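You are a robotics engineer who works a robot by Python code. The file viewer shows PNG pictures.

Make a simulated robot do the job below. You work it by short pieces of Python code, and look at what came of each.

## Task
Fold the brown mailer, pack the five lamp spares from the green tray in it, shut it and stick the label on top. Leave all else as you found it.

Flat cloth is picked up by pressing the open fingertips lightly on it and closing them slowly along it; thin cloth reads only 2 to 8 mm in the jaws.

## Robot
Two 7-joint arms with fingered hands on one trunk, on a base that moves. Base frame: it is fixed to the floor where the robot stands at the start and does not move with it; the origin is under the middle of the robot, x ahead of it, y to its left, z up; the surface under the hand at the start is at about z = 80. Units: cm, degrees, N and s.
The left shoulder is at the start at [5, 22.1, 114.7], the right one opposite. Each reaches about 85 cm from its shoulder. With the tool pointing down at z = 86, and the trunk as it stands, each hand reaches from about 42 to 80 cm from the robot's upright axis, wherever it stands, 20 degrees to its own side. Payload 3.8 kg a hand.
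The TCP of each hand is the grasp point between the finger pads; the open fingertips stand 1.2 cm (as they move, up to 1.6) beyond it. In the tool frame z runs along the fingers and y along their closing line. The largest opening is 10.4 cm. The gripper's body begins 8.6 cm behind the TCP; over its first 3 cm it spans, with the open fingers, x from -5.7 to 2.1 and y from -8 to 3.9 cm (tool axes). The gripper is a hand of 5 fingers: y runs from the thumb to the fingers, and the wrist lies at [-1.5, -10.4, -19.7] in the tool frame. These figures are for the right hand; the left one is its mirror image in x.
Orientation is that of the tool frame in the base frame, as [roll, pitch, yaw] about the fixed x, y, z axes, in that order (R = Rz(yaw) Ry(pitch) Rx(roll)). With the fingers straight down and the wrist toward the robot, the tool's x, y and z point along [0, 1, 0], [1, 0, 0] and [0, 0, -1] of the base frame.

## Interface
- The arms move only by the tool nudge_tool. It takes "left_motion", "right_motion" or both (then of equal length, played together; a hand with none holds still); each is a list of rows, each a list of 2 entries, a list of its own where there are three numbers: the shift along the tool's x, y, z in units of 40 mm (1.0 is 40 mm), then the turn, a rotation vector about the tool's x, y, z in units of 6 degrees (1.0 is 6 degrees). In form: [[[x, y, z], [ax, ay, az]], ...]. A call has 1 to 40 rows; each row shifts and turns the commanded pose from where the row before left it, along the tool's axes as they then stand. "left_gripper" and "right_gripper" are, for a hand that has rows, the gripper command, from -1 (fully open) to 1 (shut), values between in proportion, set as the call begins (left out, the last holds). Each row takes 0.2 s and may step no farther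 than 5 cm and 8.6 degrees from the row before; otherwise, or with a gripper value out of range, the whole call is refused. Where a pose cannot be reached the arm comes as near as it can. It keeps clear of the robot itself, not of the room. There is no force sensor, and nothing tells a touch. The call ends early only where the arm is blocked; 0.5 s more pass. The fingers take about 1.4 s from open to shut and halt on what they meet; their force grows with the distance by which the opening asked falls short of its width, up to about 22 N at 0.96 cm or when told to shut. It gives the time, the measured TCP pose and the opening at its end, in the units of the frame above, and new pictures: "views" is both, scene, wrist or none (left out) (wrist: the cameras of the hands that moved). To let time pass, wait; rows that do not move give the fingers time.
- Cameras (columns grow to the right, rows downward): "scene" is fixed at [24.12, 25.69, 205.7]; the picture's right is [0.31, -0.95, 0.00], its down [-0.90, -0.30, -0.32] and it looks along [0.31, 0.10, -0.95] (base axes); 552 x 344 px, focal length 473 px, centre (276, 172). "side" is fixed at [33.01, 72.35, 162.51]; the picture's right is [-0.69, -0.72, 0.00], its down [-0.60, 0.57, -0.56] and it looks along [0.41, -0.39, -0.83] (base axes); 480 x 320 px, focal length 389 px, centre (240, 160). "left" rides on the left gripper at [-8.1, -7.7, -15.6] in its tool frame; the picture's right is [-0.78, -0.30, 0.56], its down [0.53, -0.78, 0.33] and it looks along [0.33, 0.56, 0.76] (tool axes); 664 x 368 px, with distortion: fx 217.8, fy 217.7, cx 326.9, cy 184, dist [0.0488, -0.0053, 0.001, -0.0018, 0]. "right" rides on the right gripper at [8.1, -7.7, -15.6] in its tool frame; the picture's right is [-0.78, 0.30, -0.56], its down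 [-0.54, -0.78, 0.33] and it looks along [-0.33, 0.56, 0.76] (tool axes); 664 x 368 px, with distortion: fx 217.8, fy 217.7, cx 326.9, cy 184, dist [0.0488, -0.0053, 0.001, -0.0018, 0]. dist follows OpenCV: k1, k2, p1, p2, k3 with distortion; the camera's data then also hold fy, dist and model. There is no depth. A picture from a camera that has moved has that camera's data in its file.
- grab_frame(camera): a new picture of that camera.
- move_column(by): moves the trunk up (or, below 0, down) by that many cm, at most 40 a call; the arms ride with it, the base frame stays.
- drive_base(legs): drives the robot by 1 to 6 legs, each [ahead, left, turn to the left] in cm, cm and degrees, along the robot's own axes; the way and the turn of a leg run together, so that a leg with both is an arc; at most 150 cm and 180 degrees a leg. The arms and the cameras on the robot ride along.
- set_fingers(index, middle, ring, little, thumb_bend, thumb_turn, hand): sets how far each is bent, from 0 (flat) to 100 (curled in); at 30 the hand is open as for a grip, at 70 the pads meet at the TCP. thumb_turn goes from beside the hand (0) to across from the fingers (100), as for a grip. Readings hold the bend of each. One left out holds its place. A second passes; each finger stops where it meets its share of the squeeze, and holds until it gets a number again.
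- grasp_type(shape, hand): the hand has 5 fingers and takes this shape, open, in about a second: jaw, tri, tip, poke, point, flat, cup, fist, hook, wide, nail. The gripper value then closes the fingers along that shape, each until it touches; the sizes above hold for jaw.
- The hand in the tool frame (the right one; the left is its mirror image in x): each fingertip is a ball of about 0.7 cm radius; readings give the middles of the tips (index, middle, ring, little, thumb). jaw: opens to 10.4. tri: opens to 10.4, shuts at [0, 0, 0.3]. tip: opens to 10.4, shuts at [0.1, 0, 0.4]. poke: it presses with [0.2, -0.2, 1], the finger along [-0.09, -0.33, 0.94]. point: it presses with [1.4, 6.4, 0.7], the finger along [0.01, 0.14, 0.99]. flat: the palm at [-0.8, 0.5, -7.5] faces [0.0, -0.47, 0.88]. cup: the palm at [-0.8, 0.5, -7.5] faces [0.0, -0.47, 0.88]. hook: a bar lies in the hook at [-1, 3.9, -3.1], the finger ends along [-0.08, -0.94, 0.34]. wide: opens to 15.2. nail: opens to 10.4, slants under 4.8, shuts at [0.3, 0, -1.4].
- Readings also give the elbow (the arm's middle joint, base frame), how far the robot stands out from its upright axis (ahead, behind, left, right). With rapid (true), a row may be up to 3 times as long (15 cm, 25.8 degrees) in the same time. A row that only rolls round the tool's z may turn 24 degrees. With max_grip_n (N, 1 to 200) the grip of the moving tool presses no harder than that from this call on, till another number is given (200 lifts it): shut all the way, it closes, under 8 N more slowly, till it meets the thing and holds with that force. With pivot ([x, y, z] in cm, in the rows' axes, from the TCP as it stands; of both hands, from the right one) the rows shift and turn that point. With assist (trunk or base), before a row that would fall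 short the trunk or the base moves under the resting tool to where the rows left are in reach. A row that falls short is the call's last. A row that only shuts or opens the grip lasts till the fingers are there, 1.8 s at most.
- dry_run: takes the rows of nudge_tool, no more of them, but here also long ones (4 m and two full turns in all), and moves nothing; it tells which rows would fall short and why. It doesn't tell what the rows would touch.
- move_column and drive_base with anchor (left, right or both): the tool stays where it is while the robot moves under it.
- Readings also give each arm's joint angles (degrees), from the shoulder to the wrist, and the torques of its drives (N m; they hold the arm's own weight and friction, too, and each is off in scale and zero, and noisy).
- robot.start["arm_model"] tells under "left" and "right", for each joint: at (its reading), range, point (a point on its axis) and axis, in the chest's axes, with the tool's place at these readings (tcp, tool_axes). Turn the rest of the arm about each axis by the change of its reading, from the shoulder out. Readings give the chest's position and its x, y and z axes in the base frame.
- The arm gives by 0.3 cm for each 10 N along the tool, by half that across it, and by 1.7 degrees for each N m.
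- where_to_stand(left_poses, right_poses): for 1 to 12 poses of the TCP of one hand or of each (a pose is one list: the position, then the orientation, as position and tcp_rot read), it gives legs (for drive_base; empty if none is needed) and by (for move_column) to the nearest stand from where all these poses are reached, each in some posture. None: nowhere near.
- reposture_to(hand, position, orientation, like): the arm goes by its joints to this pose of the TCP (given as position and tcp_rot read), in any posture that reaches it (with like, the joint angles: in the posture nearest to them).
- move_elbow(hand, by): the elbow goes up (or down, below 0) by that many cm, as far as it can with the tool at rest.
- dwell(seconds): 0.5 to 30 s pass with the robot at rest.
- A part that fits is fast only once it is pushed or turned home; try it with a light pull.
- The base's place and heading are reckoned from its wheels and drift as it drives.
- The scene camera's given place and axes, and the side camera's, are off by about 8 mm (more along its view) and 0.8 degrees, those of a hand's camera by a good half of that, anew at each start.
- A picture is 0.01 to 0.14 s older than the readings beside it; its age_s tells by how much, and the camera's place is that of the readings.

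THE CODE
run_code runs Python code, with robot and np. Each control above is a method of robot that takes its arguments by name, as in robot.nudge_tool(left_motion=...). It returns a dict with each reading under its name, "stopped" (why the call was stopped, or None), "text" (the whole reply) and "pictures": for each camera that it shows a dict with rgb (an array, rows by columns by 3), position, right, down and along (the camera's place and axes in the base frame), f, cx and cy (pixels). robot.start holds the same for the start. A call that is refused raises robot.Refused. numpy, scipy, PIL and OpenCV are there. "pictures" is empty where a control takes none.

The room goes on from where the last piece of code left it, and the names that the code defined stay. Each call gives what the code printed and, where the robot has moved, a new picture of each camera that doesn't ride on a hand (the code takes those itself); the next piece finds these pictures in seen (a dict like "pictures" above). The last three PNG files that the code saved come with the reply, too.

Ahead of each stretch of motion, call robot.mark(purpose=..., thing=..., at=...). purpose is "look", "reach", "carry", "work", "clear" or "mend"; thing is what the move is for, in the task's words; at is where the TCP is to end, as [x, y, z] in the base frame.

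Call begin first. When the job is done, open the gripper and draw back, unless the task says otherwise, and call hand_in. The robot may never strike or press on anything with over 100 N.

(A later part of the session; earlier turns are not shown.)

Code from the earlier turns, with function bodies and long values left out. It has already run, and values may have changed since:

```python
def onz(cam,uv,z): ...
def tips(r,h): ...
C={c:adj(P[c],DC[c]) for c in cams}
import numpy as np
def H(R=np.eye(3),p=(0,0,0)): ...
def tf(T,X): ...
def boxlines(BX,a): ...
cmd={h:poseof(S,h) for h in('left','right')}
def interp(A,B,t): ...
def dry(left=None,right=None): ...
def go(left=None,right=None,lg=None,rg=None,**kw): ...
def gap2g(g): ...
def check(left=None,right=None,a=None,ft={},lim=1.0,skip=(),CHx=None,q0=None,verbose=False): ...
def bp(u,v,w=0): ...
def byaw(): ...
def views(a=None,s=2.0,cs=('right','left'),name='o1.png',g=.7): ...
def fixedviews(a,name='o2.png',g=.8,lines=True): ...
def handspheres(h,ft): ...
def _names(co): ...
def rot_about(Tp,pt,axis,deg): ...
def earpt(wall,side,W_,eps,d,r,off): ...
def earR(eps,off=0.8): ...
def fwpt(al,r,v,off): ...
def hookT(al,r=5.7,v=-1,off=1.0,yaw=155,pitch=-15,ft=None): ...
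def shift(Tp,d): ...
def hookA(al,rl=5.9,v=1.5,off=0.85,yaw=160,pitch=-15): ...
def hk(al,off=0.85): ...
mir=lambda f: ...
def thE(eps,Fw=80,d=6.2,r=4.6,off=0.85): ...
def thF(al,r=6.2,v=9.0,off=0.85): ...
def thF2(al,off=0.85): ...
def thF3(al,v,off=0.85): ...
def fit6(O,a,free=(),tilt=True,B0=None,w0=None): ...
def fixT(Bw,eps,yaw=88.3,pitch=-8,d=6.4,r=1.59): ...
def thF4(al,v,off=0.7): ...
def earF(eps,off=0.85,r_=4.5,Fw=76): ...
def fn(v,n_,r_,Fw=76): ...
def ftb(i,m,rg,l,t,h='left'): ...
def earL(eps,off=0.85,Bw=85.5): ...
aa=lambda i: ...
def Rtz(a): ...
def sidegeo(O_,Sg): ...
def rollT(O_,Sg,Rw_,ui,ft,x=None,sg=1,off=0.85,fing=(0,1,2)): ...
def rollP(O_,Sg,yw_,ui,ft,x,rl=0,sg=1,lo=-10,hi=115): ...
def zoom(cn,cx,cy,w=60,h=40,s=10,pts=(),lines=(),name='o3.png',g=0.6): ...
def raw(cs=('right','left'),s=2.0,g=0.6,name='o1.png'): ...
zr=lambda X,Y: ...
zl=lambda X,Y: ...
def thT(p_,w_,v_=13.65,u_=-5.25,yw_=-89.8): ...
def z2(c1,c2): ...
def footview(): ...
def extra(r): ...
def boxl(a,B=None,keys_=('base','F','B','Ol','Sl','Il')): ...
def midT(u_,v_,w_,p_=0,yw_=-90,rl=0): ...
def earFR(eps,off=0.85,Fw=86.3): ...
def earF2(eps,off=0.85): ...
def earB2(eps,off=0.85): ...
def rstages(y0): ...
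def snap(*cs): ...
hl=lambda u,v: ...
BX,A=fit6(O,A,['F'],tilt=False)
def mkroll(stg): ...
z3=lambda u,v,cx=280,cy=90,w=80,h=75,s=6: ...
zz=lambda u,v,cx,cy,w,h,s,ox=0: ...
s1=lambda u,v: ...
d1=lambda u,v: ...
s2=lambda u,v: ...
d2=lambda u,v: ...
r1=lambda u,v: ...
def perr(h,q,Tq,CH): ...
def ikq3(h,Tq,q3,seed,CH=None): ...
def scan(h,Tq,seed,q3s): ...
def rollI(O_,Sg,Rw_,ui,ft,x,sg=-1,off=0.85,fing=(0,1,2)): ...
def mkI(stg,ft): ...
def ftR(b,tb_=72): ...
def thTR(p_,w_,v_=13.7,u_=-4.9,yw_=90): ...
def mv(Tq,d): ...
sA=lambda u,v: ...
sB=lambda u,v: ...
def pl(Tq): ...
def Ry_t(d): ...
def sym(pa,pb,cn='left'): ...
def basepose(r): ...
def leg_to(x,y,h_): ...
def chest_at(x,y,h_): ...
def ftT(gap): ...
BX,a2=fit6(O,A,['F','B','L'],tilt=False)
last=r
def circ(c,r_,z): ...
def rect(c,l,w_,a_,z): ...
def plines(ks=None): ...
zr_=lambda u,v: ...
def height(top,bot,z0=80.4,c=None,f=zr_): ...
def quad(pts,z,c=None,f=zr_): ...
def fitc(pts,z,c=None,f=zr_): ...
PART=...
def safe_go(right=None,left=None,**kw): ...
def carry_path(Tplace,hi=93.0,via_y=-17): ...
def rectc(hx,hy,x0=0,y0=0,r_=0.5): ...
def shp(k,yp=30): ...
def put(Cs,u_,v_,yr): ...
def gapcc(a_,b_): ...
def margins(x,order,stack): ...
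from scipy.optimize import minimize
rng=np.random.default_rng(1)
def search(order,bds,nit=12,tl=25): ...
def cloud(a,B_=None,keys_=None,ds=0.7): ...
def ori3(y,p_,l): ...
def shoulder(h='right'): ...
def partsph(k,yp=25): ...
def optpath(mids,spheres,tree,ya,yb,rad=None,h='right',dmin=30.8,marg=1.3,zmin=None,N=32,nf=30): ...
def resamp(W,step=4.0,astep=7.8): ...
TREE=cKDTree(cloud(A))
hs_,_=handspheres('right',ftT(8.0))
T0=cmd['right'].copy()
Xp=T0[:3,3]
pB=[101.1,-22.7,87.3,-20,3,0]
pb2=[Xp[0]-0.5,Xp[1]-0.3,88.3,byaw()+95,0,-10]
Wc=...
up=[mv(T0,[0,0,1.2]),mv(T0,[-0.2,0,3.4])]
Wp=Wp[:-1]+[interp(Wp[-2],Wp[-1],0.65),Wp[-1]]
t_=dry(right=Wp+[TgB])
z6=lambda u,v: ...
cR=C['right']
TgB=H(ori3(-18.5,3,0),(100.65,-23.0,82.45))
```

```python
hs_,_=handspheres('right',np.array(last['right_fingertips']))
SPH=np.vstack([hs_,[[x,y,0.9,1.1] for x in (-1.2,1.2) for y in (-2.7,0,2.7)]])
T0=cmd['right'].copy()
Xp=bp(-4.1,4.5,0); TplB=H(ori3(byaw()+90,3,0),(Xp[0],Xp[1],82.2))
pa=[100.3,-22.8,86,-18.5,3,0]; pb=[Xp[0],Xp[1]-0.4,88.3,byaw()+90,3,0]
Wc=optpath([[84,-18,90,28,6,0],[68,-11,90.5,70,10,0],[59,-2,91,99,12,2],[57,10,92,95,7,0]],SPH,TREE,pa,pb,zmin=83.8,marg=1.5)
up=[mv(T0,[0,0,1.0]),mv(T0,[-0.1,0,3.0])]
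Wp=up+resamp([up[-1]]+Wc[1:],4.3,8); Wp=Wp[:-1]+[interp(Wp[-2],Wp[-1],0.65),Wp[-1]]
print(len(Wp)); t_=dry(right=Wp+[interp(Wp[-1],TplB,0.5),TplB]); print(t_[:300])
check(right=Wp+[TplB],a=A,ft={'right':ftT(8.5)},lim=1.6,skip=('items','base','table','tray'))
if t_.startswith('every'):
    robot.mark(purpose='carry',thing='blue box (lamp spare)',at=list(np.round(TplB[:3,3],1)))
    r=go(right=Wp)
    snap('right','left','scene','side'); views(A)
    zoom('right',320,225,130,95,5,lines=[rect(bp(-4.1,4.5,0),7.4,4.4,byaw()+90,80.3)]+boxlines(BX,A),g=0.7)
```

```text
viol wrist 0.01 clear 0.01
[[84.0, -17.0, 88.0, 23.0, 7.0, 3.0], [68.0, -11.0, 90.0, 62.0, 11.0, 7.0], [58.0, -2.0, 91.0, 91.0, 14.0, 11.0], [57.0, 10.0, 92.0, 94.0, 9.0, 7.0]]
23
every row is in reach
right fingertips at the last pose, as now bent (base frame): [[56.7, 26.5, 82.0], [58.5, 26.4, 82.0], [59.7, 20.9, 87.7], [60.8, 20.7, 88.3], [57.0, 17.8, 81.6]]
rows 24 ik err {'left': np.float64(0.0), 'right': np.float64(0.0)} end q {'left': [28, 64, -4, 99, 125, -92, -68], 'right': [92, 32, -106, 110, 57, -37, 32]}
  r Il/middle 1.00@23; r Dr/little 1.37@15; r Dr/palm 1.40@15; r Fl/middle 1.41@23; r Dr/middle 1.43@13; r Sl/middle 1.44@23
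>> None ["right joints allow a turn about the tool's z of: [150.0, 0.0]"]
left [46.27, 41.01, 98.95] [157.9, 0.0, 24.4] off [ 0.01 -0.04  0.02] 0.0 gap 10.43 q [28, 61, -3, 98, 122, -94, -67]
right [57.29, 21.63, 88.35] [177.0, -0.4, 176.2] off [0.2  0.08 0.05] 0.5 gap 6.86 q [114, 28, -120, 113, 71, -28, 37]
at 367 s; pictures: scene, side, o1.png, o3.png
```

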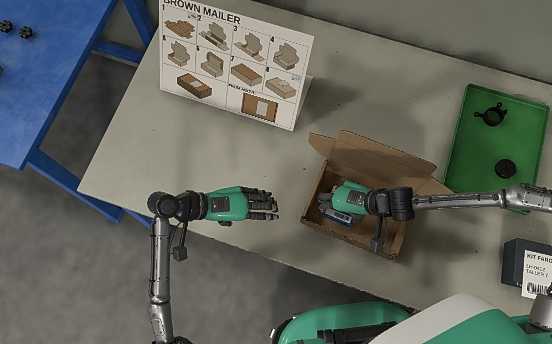

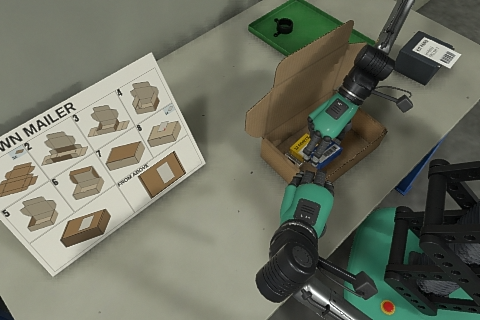

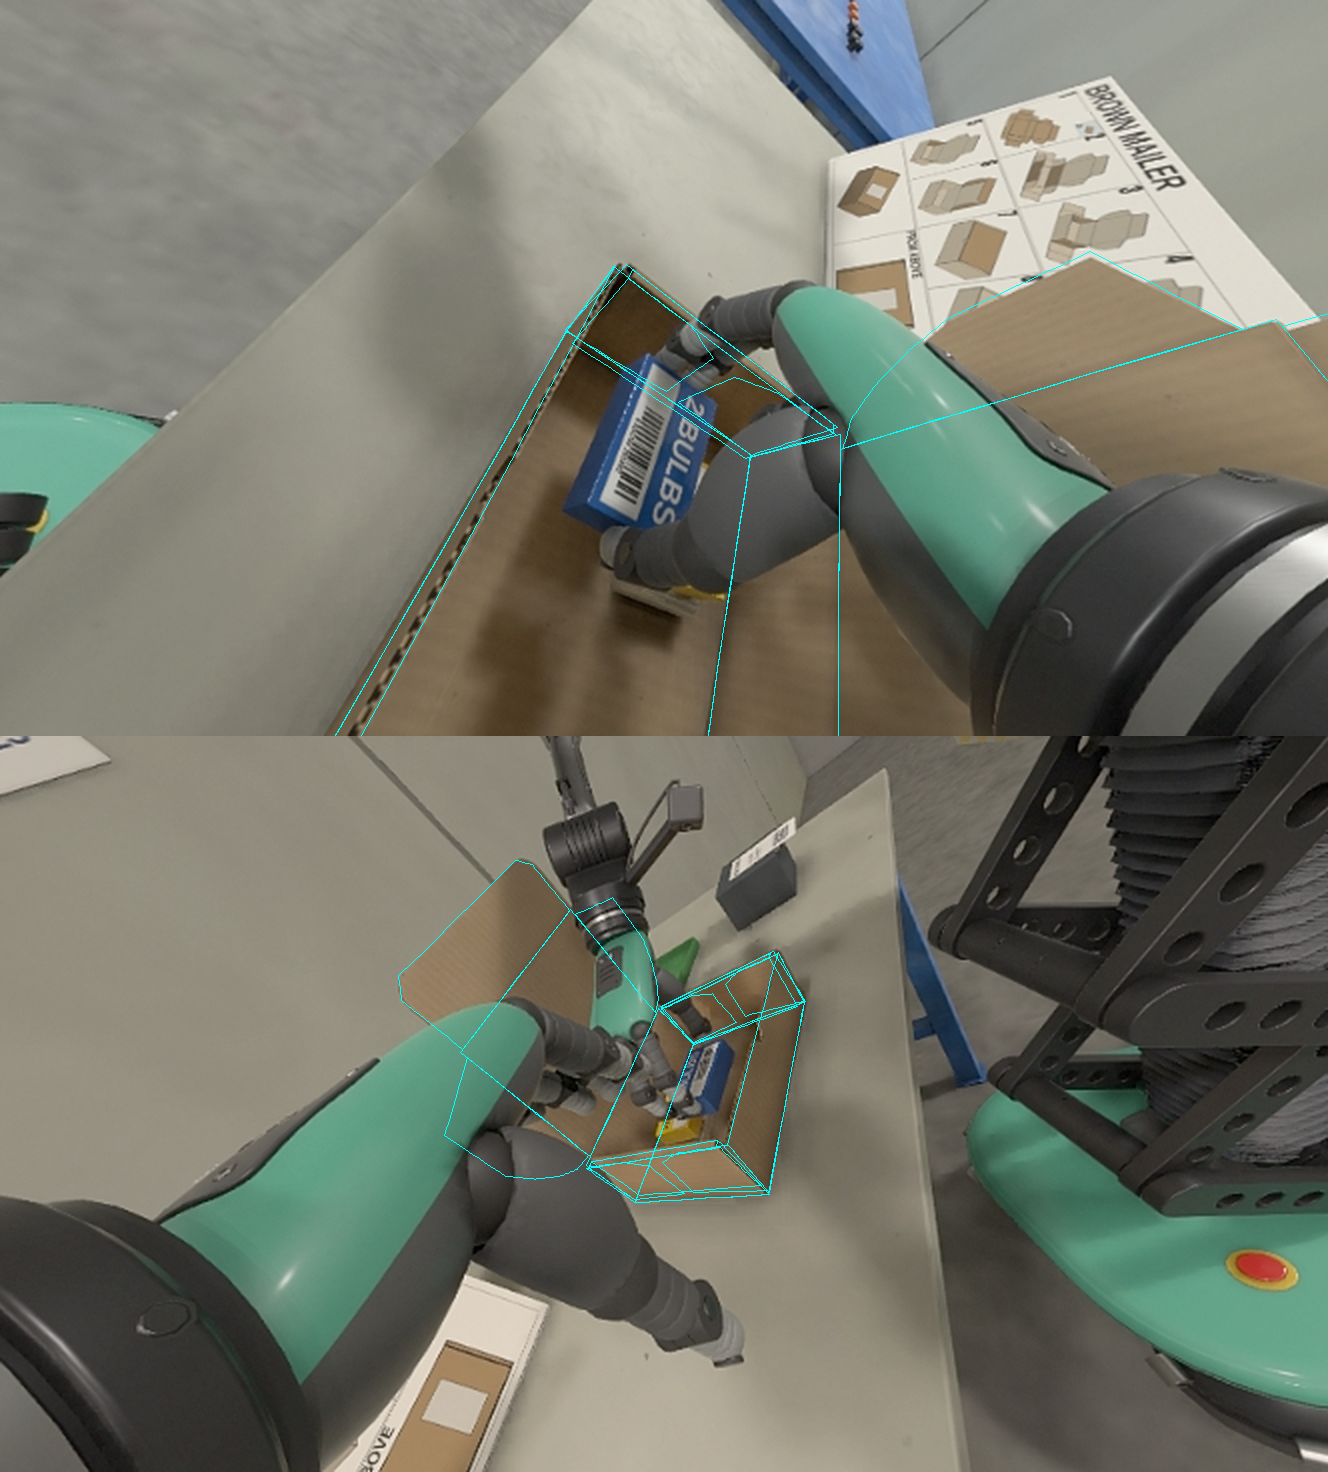

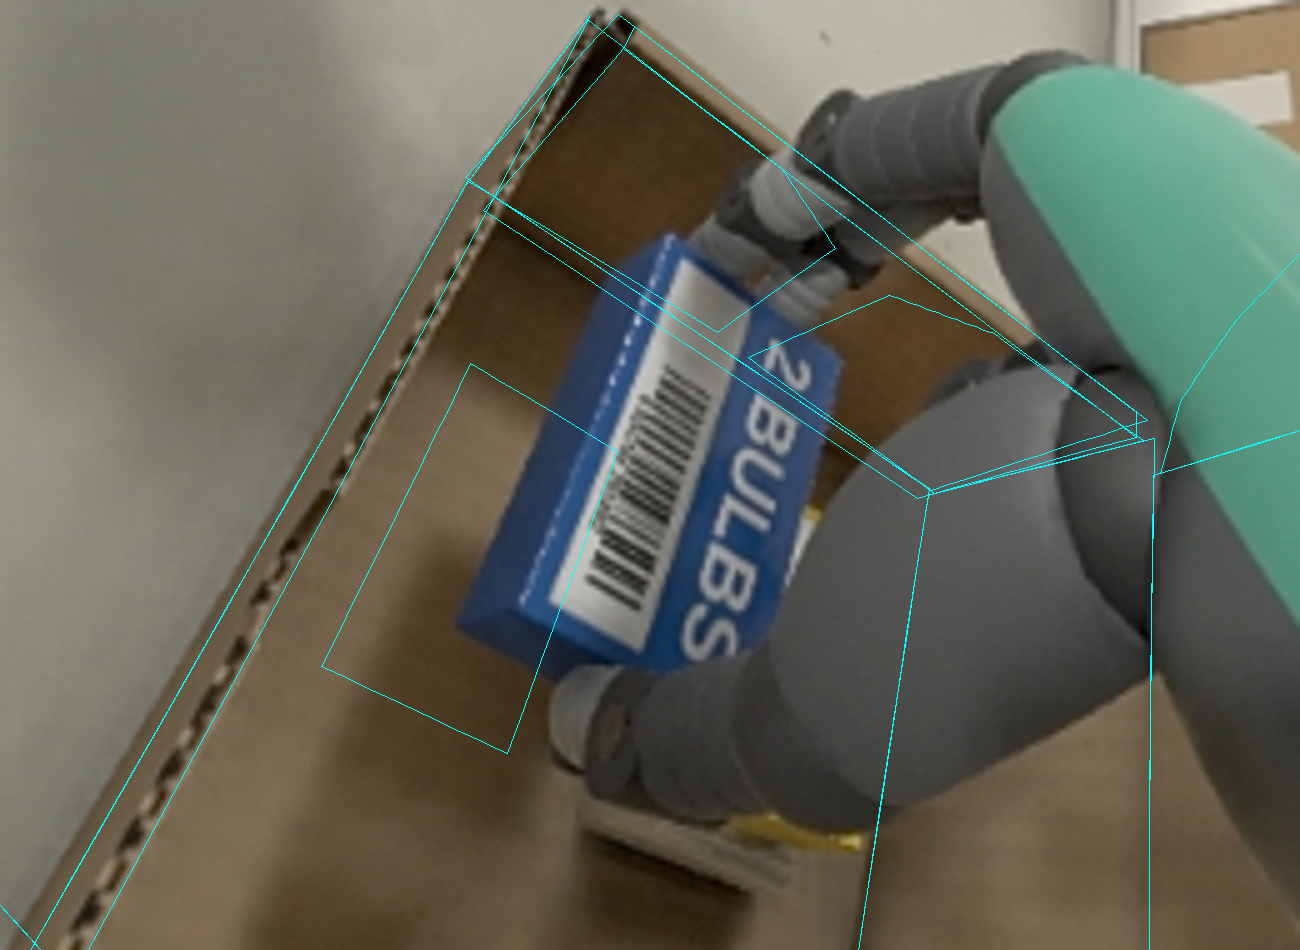

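```python
TplB[:2,3]+=[-0.25,-0.1]; TplB[2,3]=82.2
r=go(right=[interp(cmd['right'],TplB,s) for s in (0.35,0.68,0.9,1.0)])
robot.mark(purpose='clear',thing='blue box (lamp spare)',at=list(np.round(mv(TplB,[0,0,7])[:3,3],1)))
r=go(right=[TplB],rg=gap2g(8.5))
snap('right','left'); raw()
```

```text
>> None ["right joints allow a turn about the tool's z of: [150.0, -10.0]"]
left [46.26, 41.02, 99.04] [157.9, 0.0, 24.4] off [ 0.   -0.03  0.11] 0.0 gap 10.43 q [28, 61, -3, 99, 122, -94, -67]
right [57.26, 21.95, 82.31] [176.8, -0.2, 176.1] off [0.42 0.1  0.11] 0.3 gap 6.82 q [105, 26, -121, 109, 58, -27, 43]
>> None ["right joints allow a turn about the tool's z of: [150.0, -10.0]"]
left [46.26, 41.0, 98.99] [157.9, 0.0, 24.4] off [ 0.   -0.05  0.06] 0.0 gap 10.43 q [28, 61, -3, 99, 122, -94, -67]
right [57.13, 21.86, 81.98] [176.9, -0.4, 176.0] off [ 0.29  0.01 -0.22] 0.4 gap 8.3 q [105, 26, -121, 109, 57, -27, 43]
at 370 s; pictures: scene, side, o1.png
```

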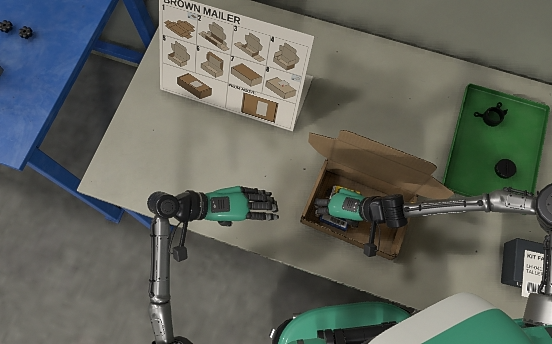

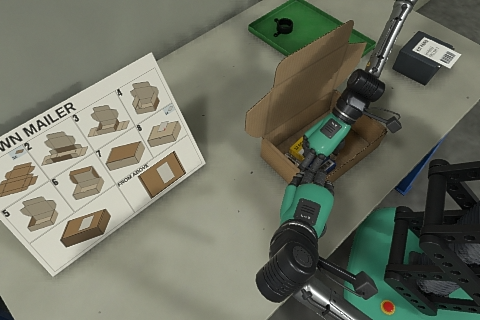

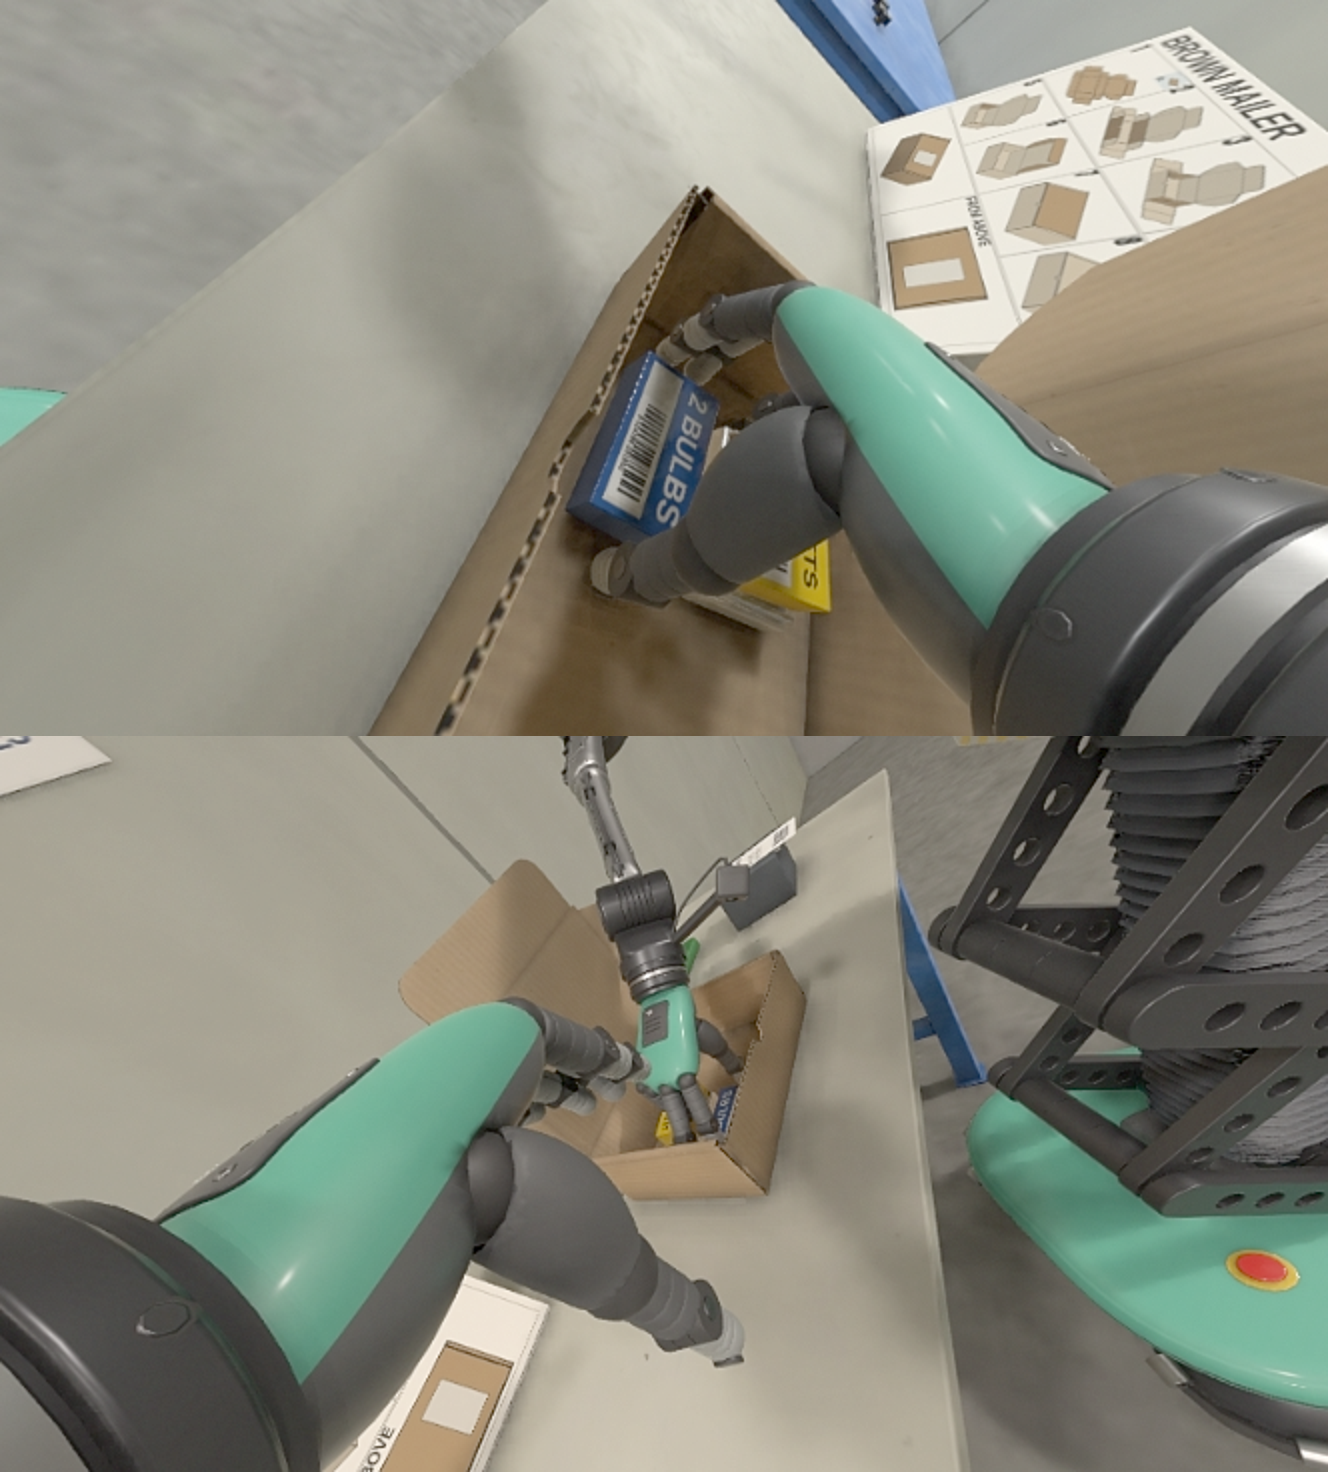

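```python
def shp(k,yp=30):
    if k=='sink': return np.array(rectc(3.85,2.4)+rectc(0.8,1.2,4.4)),4.8
    if k=='blue': return np.array(rectc(2.2,3.7)),7.4
    if k=='cap': return np.array([[0,0,2.75]]),5.3
    o=[[0,0,2.7]]
    for az,L_,rr in ((93,4.9,0.95),(-17,5.0,0.95),(-45,5.0,0.45)):
        t=np.radians(az-yp)
        for d_ in np.linspace(3,L_,4): o.append([d_*np.sin(t),d_*np.cos(t),rr if d_==L_ else 0.55])
    return np.array(o),5.3
fixed=[2.05,4.3,5,-4.0,4.5,90]
def m2(x,order):
    m=margins(np.r_[fixed,x],['sink','blue']+order,0); return m[14:]
for order in (['ring','cap'],['cap','ring']):
    best=[]
    for it in range(30):
        bd=[(-6,4),(-8,0),(50,100)]*2+[(15,50)]; sc=np.array([1,1,15,1,1,15,15.])
        x0=np.array([rng.uniform(a,b) for a,b in bd])
        s=minimize(lambda z:np.log(np.exp(-5*np.clip(m2(z*sc,order),-8,5)).sum())/5,x0/sc,bounds=[(a/b_,c/b_) for (a,c),b_ in zip(bd,sc)],method='L-BFGS-B',options=dict(maxiter=40))
        best.append((m2(s.x*sc,order).min(),s.x*sc))
    best.sort(key=lambda t:-t[0]); seen_=[]
    for m_,x in best:
        if all(np.abs(x-y).max()>3 for y in seen_): seen_.append(x); print(order,round(m_,2),np.round(x,1).tolist())
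        if len(seen_)>3: break
for yp_,p_,l_ in ((25,5,0),(35,5,0),(45,5,-8),(50,5,-12)):
    Tq=H(ori3(yp_,p_,l_),(100.25,-12.9,82.5)); print(yp_,np.round(np.linalg.norm(tf(Tq,np.array([-1.5,-10.4,-19.7]))-shoulder()),1))
```

```text
['ring', 'cap'] 0.61 [1.4, -6.9, 50.0, -4.2, -4.7, 67.2, 29.5]
['ring', 'cap'] 0.6 [1.4, -6.9, 50.0, -4.3, -4.8, 78.4, 28.5]
['ring', 'cap'] 0.59 [1.4, -6.8, 50.0, -4.3, -4.7, 89.7, 28.3]
['ring', 'cap'] 0.56 [1.7, -5.5, 90.0, -4.3, -5.3, 65.5, 50.0]
['cap', 'ring'] 0.57 [-4.2, -6.4, 61.7, 1.7, -5.2, 90.0, 37.2]
['cap', 'ring'] 0.55 [-4.3, -5.6, 91.1, 1.7, -5.5, 90.0, 46.4]
['cap', 'ring'] 0.17 [1.8, -7.4, 50.0, -2.6, -3.9, 59.4, 15.0]
['cap', 'ring'] 0.15 [1.8, -7.5, 50.0, -2.7, -4.1, 90.3, 44.4]
25 57.4
35 58.6
45 58.2
50 57.9
at 370 s; pictures: none, as the robot has not moved
```

```python
print(last['time_s'],last['right_position'],np.round(cmd['right'][:3,3],2))
hs_,_=handspheres('right',ftT(8.0))
T0=cmd['right'].copy(); Xp=T0[:3,3]
PART['ring']=[(100.25,-12.9),2.65,82.9]
pR=[100.0,-12.9,87.6,48,4,-10]
pb2=[Xp[0],Xp[1]-0.4,88.3,byaw()+90,3,0]
Wc=optpath([[57,10,91.5,94,9,7],[58,-2,90.5,95,14,9],[68,-10,90,80,10,3],[84,-12,90,60,6,-5]],hs_,TREE,pb2,pR,zmin=84.8,marg=1.5)
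up=[mv(T0,[0,0,1.2]),mv(T0,[0,-0.1,3.8])]
Wp=up+resamp([up[-1]]+Wc,4.4,8.1); Wp=Wp[:-1]+[interp(Wp[-2],Wp[-1],0.65),Wp[-1]]
TgR=H(ori3(48,4,-10),(100.0,-12.9,82.6))
print(len(Wp)); t_=dry(right=Wp+[TgR]); print(t_[:300])
check(right=Wp,a=A,ft={'right':ftT(8)},lim=1.6,skip=('items','base','table','tray'))
if t_.startswith('every'):
    r=go(right=Wp[:3])
    robot.mark(purpose='reach',thing='black ring holder (lamp spare)',at=list(np.round(TgR[:3,3],1)))
    r=go(right=Wp[3:],rg=gap2g(7.2))
    snap('right','left','scene','side'); zoom('right',320,225,110,85,6,lines=plines(['ring','cap']),pts=tips(last,'right')[[0,1,4]],g=0.7); fixedviews(A)
```

```text
369.6 [57.13, 21.86, 81.98] [56.84 21.85 82.2 ]
viol wrist 0.00 clear 0.00
[[57.0, 10.0, 91.0, 94.0, 9.0, 6.0], [59.0, -2.0, 90.0, 94.0, 13.0, 8.0], [68.0, -10.0, 90.0, 80.0, 11.0, 2.0], [84.0, -12.0, 90.0, 64.0, 7.0, -4.0]]
20
every row is in reach
right fingertips at the last pose, as now bent (base frame): [[102.9, -8.5, 82.3], [104.2, -9.7, 82.7], [100.5, -14.7, 88.4], [101.2, -15.4, 89.3], [96.8, -16.6, 81.9]]
rows 20 ik err {'left': np.float64(0.0), 'right': np.float64(0.0)} end q {'left': [28, 64, -4, 99, 125, -92, -68], 'right': [95, 56, -101, 58, 106, -36, -30]}
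  r Il/middle 1.23@0; r Sl/middle 1.25@0
>> None ["right joints allow a turn about the tool's z of: [150.0, 0.0]"]
left [46.26, 41.02, 98.94] [157.8, 0.0, 24.4] off [ 0.   -0.03  0.01] 0.1 gap 10.43 q [28, 61, -3, 99, 122, -94, -67]
right [57.24, 19.83, 88.83] [176.1, -1.1, 177.1] off [ 0.3   0.16 -0.05] 0.3 gap 8.3 q [117, 32, -122, 117, 72, -26, 34]
>> None ["right joints allow a turn about the tool's z of: [0.0, -20.0]"]
left [46.26, 40.99, 98.97] [157.9, 0.0, 24.4] off [ 0.   -0.06  0.04] 0.0 gap 10.43 q [28, 61, -3, 99, 122, -94, -67]
right [100.34, -12.72, 87.22] [176.1, 9.7, 137.2] off [ 0.34  0.18 -0.38] 0.3 gap 7.04 q [103, 53, -117, 57, 119, -32, -34]
at 375 s; pictures: scene, side, o3.png, o2.png
```

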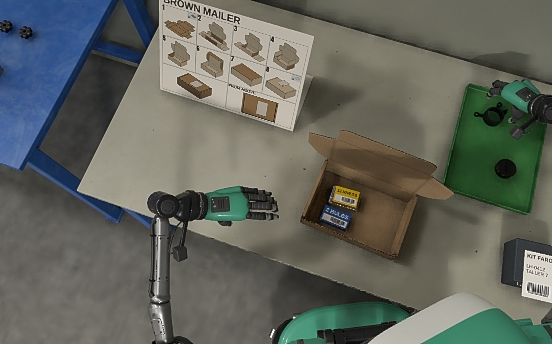

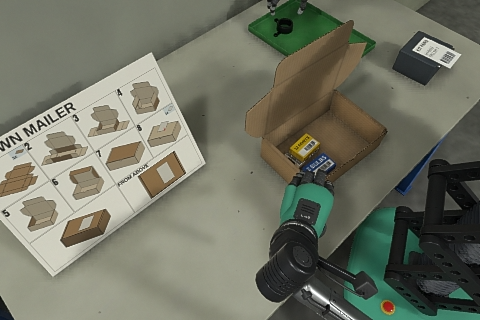

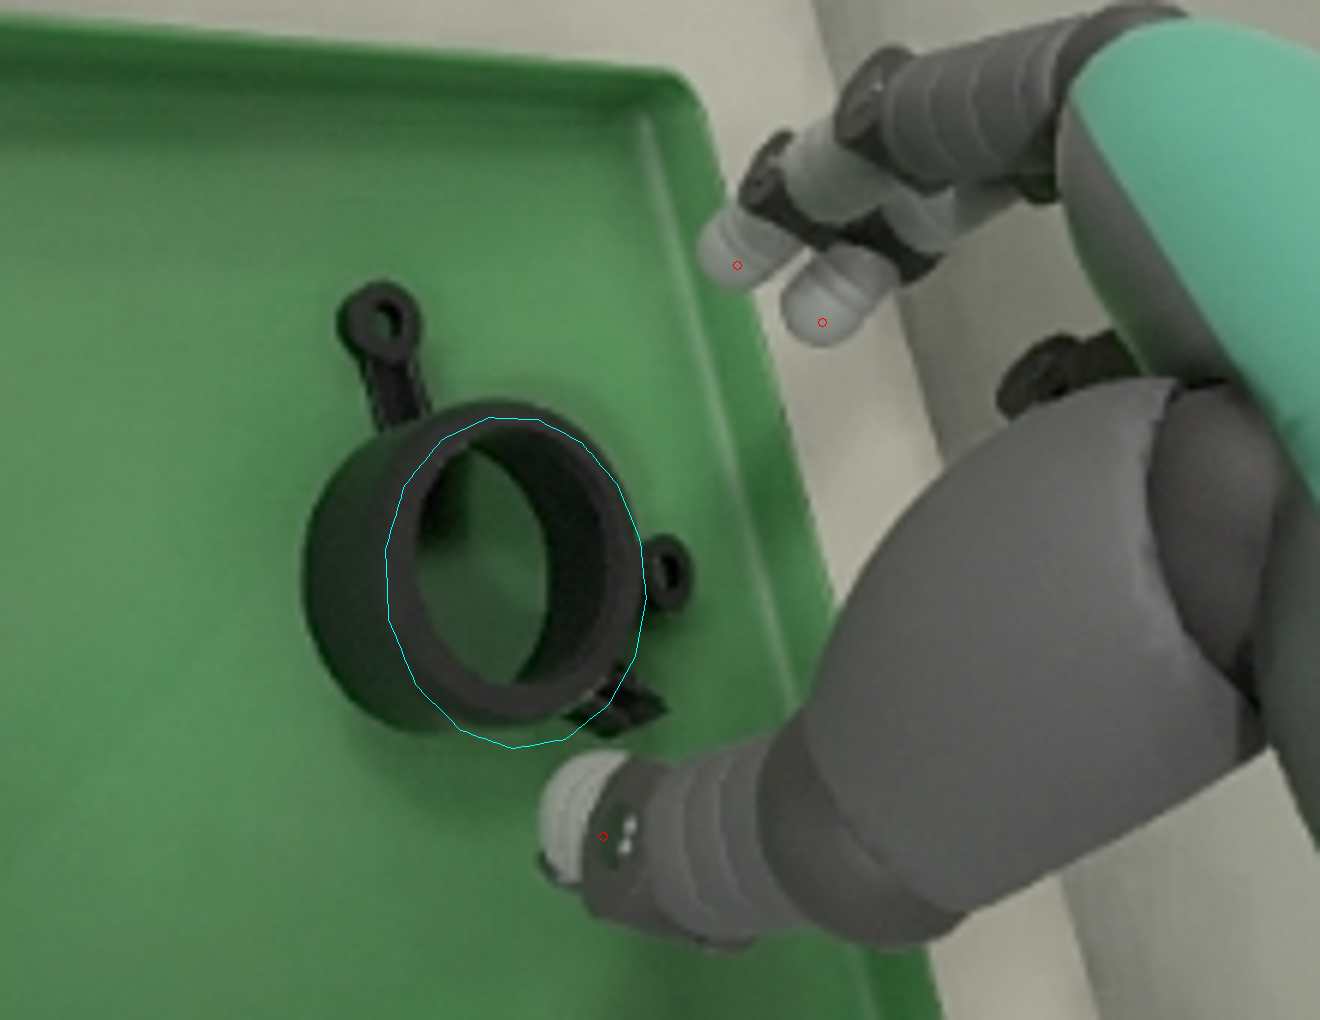

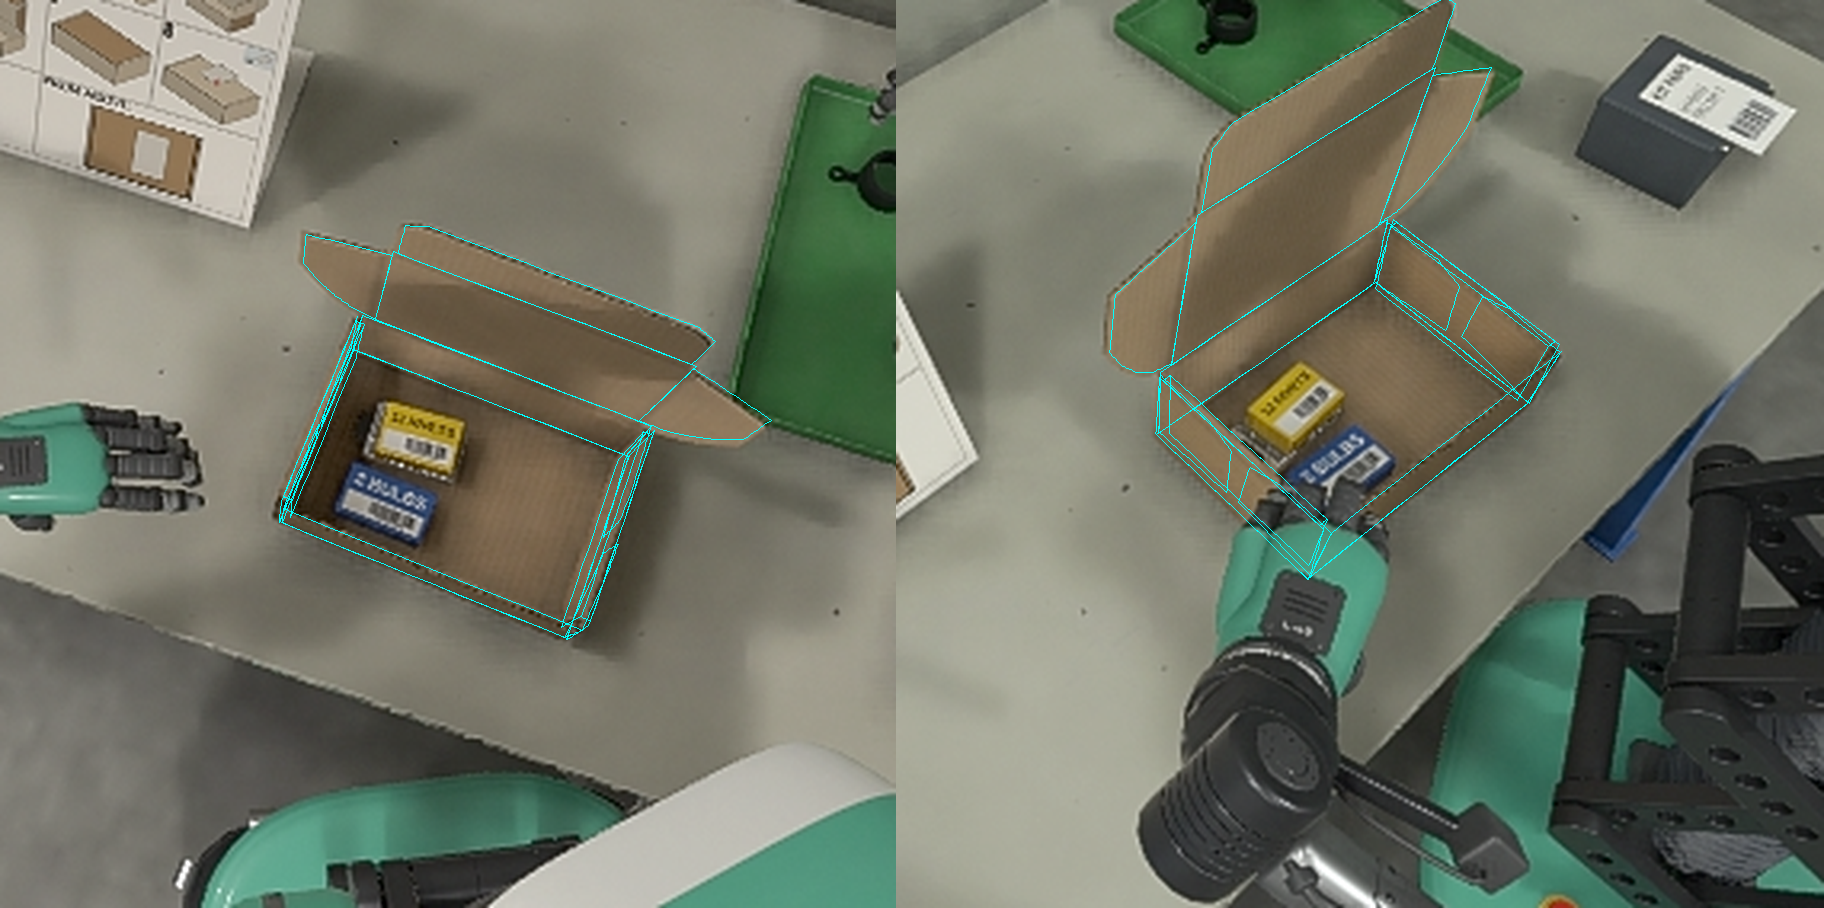

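```python
cR=C['right']
cb=fitc([(303,580),(325,490),(330,675),(400,730)],80.4,f=z6)
for z in (82.6,82.9,83.2):
    ct=fitc([(505,398),(590,440),(643,570),(600,690),(510,722),(420,685),(387,560),(420,445)],z,f=z6)
print(np.round(onz(cR,z6(385,320),80.9),1),np.round(onz(cR,z6(668,573),80.9),1),np.round(onz(cR,z6(667,708),81.5),1))
```

```text
circle [100.4  -12.58   2.67] 0.01
  circle [100.51 -12.62   2.67] 0.13
  circle [100.28 -12.61   2.62] 0.13
  circle [100.04 -12.6    2.58] 0.13
[100.1  -8.   80.9] [105.3 -13.9  80.9] [103.8 -16.1  81.5]
at 375 s; pictures: none, as the robot has not moved
```

```python
TgR=H(ori3(48,4,-10),(99.95,-12.85,82.45))
r=go(right=[interp(cmd['right'],TgR,s) for s in (0.35,0.7,0.92,1.0)])
r=go(right=[TgR],rg=1,max_grip_n=10)
print(last['right_fingertips'],last['right_finger_gap'])
snap('right'); zoom('right',320,225,110,85,5,g=0.7)
```

```text
>> None ["right joints allow a turn about the tool's z of: [0.0, -20.0]"]
left [46.27, 40.98, 98.99] [157.9, 0.0, 24.4] off [ 0.01 -0.07  0.06] 0.0 gap 10.43 q [28, 61, -3, 99, 123, -94, -67]
right [100.12, -12.77, 82.26] [176.0, 10.0, 137.3] off [ 0.17  0.08 -0.19] 0.1 gap 7.04 q [95, 51, -113, 53, 121, -28, -38]
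>> None ["right joints allow a turn about the tool's z of: [0.0, -20.0]"]
left [46.26, 40.99, 98.99] [157.9, 0.0, 24.4] off [ 0.   -0.06  0.06] 0.0 gap 10.43 q [28, 61, -3, 99, 123, -94, -67]
right [100.11, -12.78, 82.29] [176.0, 10.1, 137.2] off [ 0.16  0.07 -0.16] 0.2 gap 4.72 q [95, 51, -113, 53, 121, -28, -38]
[[0.81, 2.98, 0.39], [-0.92, 3.0, 0.34], [-2.49, -0.7, -6.09], [-3.56, -0.8, -6.68], [0.07, -3.23, 0.27]] 4.72
at 378 s; pictures: scene, side, o3.png
```

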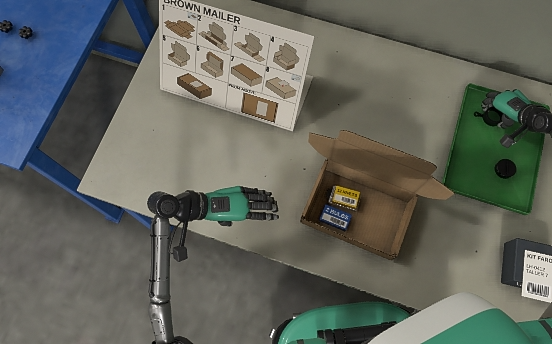

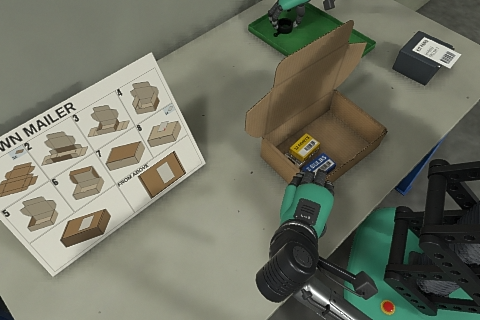

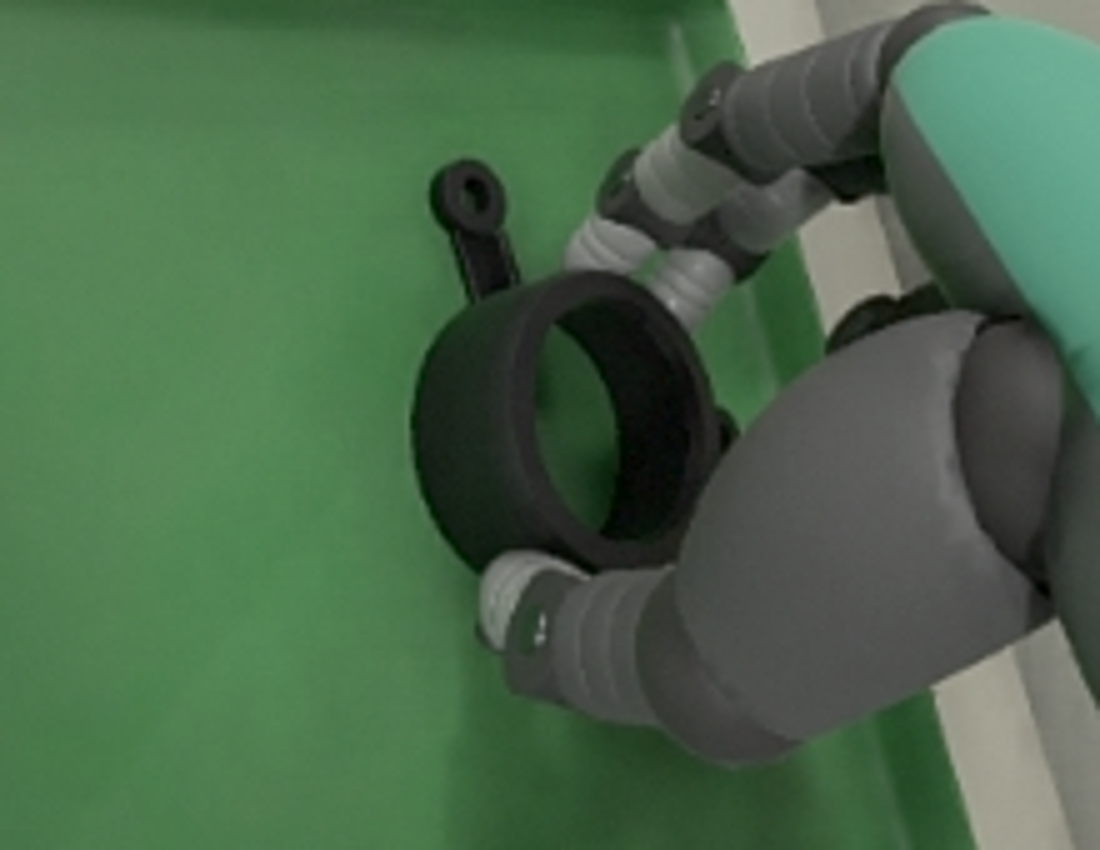

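```python
hs_,_=handspheres('right',np.array(last['right_fingertips']))
Cs,_=shp('ring',47); SPH=np.vstack([hs_,[[c[0],c[1],1.0,min(c[2],1.2)+0.3] for c in Cs[1:]],[[1.9*np.cos(t),1.9*np.sin(t),1.0,1.0] for t in np.linspace(0,5.5,8)]])
T0=cmd['right'].copy()
Xp=bp(2.0,-5.3,0); TplR=H(ori3(byaw()+90,4,-10),(Xp[0],Xp[1],82.3))
pa=[99.6,-12.85,86,48,4,-10]; pb=[Xp[0]-0.6,Xp[1],89.0,byaw()+90,4,-10]
Wc=optpath([[84,-12,89.5,62,6,-7],[69,-11,91,82,10,-3],[60,-4,91.5,98,13,0],[59.5,6,92,98,9,-4]],SPH,TREE,pa,pb,zmin=83.8,marg=1.4)
up=[mv(T0,[0,0,1.0]),mv(T0,[-0.1,0,3.0])]
Wp=up+resamp([up[-1]]+Wc[1:],4.3,8); Wp=Wp[:-1]+[interp(Wp[-2],Wp[-1],0.65),Wp[-1]]
print(len(Wp)); t_=dry(right=Wp+[interp(Wp[-1],TplR,0.5),TplR]); print(t_[:300])
check(right=Wp+[TplR],a=A,ft={'right':ftT(6.2)},lim=1.6,skip=('items','base','table','tray'))
if t_.startswith('every'):
    robot.mark(purpose='carry',thing='black ring holder (lamp spare)',at=list(np.round(TplR[:3,3],1)))
    r=go(right=Wp)
    snap('right','left','scene','side'); views(A)
```

```text
viol wrist 0.01 clear 0.01
[[84.0, -12.0, 89.0, 66.0, 7.0, -6.0], [70.0, -10.0, 91.0, 85.0, 10.0, -3.0], [60.0, -4.0, 91.0, 101.0, 12.0, 1.0], [59.0, 5.0, 92.0, 99.0, 9.0, -2.0]]
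18
every row is in reach
right fingertips at the last pose, as now bent (base frame): [[62.1, 14.9, 82.0], [63.8, 14.8, 82.3], [64.0, 10.6, 88.7], [65.0, 10.4, 89.4], [62.5, 8.7, 81.8]]
rows 19 ik err {'left': np.float64(0.0), 'right': np.float64(0.0)} end q {'left': [28, 64, -5, 99, 125, -92, -69], 'right': [90, 53, -106, 122, 47, -37, 25]}
  r Ir/thumb 0.71@18; r Sr/thumb 0.96@18; r Sr/thumb_tip 1.20@15; r Ir/thumb_tip 1.20@15; r Dr/palm 1.24@13; r Br/thumb 1.45@18; r Or/thumb 1.46@18; r Or/thumb_tip 1.51@15; r Dr/middle 1.54@10
>> None ["right joints allow a turn about the tool's z of: [140.0, -10.0]"]
left [46.26, 40.99, 98.99] [157.9, 0.0, 24.4] off [ 0.   -0.06  0.06] 0.0 gap 10.43 q [28, 61, -2, 99, 123, -94, -67]
right [62.35, 11.79, 88.96] [175.9, 9.8, 175.2] off [ 0.46  0.05 -0.04] 0.2 gap 4.66 q [116, 51, -121, 128, 59, -34, 29]
at 382 s; pictures: scene, side, o1.png
```

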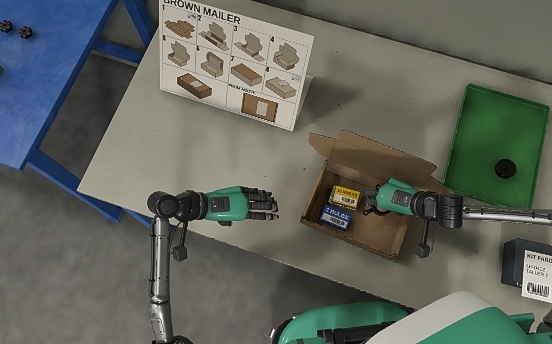

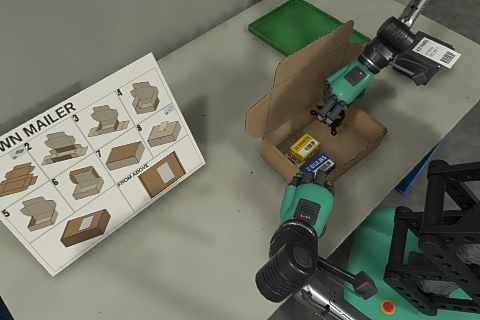

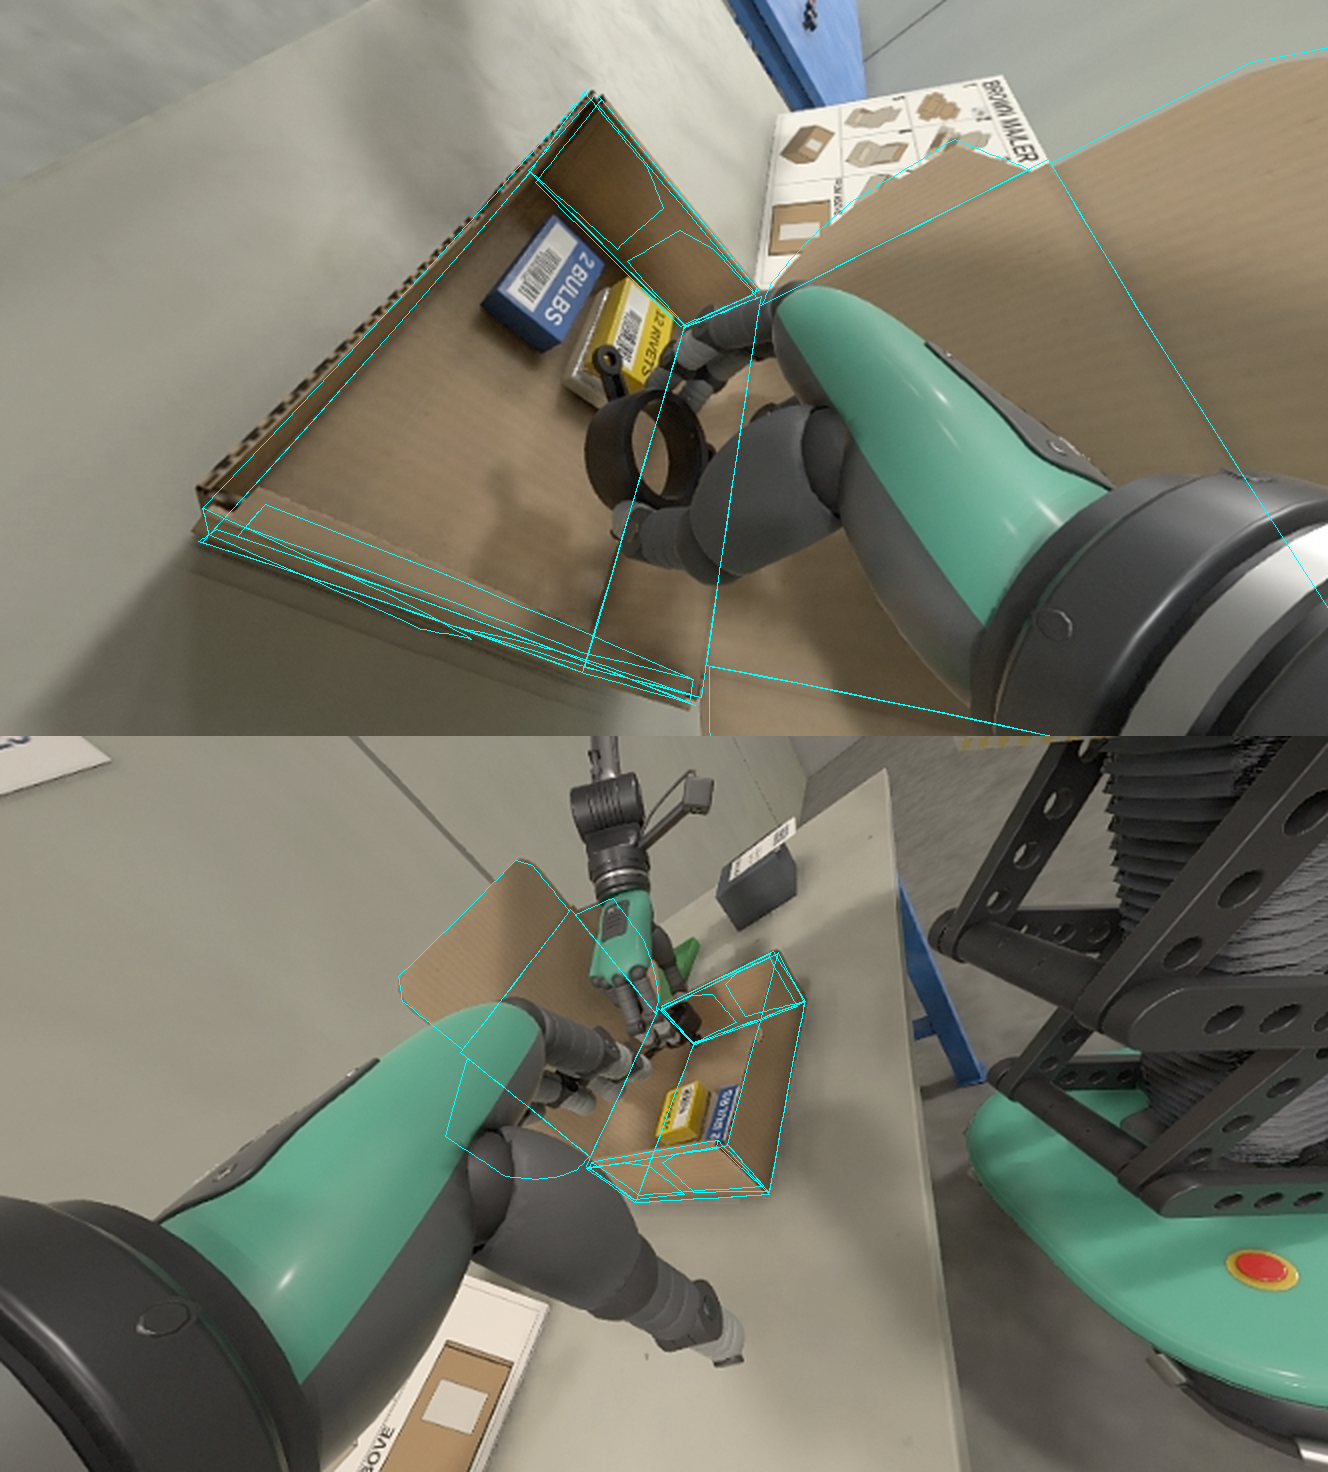

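```python
TplR[:2,3]+=[-0.3,0.0]; TplR[2,3]=82.3
r=go(right=[interp(cmd['right'],TplR,s) for s in (0.35,0.68,0.9,1.0)])
robot.mark(purpose='clear',thing='black ring holder (lamp spare)',at=list(np.round(mv(TplR,[0,0,7])[:3,3],1)))
r=go(right=[TplR],rg=gap2g(6.1))
snap('right','left'); raw()
```

```text
>> None ["right joints allow a turn about the tool's z of: [140.0, -10.0]"]
left [46.23, 40.98, 99.0] [157.9, 0.0, 24.4] off [-0.03 -0.07  0.07] 0.0 gap 10.43 q [28, 61, -3, 99, 122, -94, -67]
right [62.4, 11.77, 82.44] [175.9, 9.9, 175.1] off [0.21 0.03 0.14] 0.2 gap 4.66 q [104, 49, -121, 122, 43, -31, 36]
>> None ["right joints allow a turn about the tool's z of: [140.0, -10.0]"]
left [46.26, 40.99, 98.98] [157.9, 0.0, 24.4] off [ 0.   -0.06  0.05] 0.0 gap 10.43 q [28, 61, -3, 99, 123, -94, -67]
right [62.42, 11.8, 82.4] [175.9, 9.9, 175.1] off [0.23 0.06 0.1 ] 0.2 gap 6.11 q [104, 49, -121, 122, 43, -31, 36]
at 385 s; pictures: scene, side, o1.png
```

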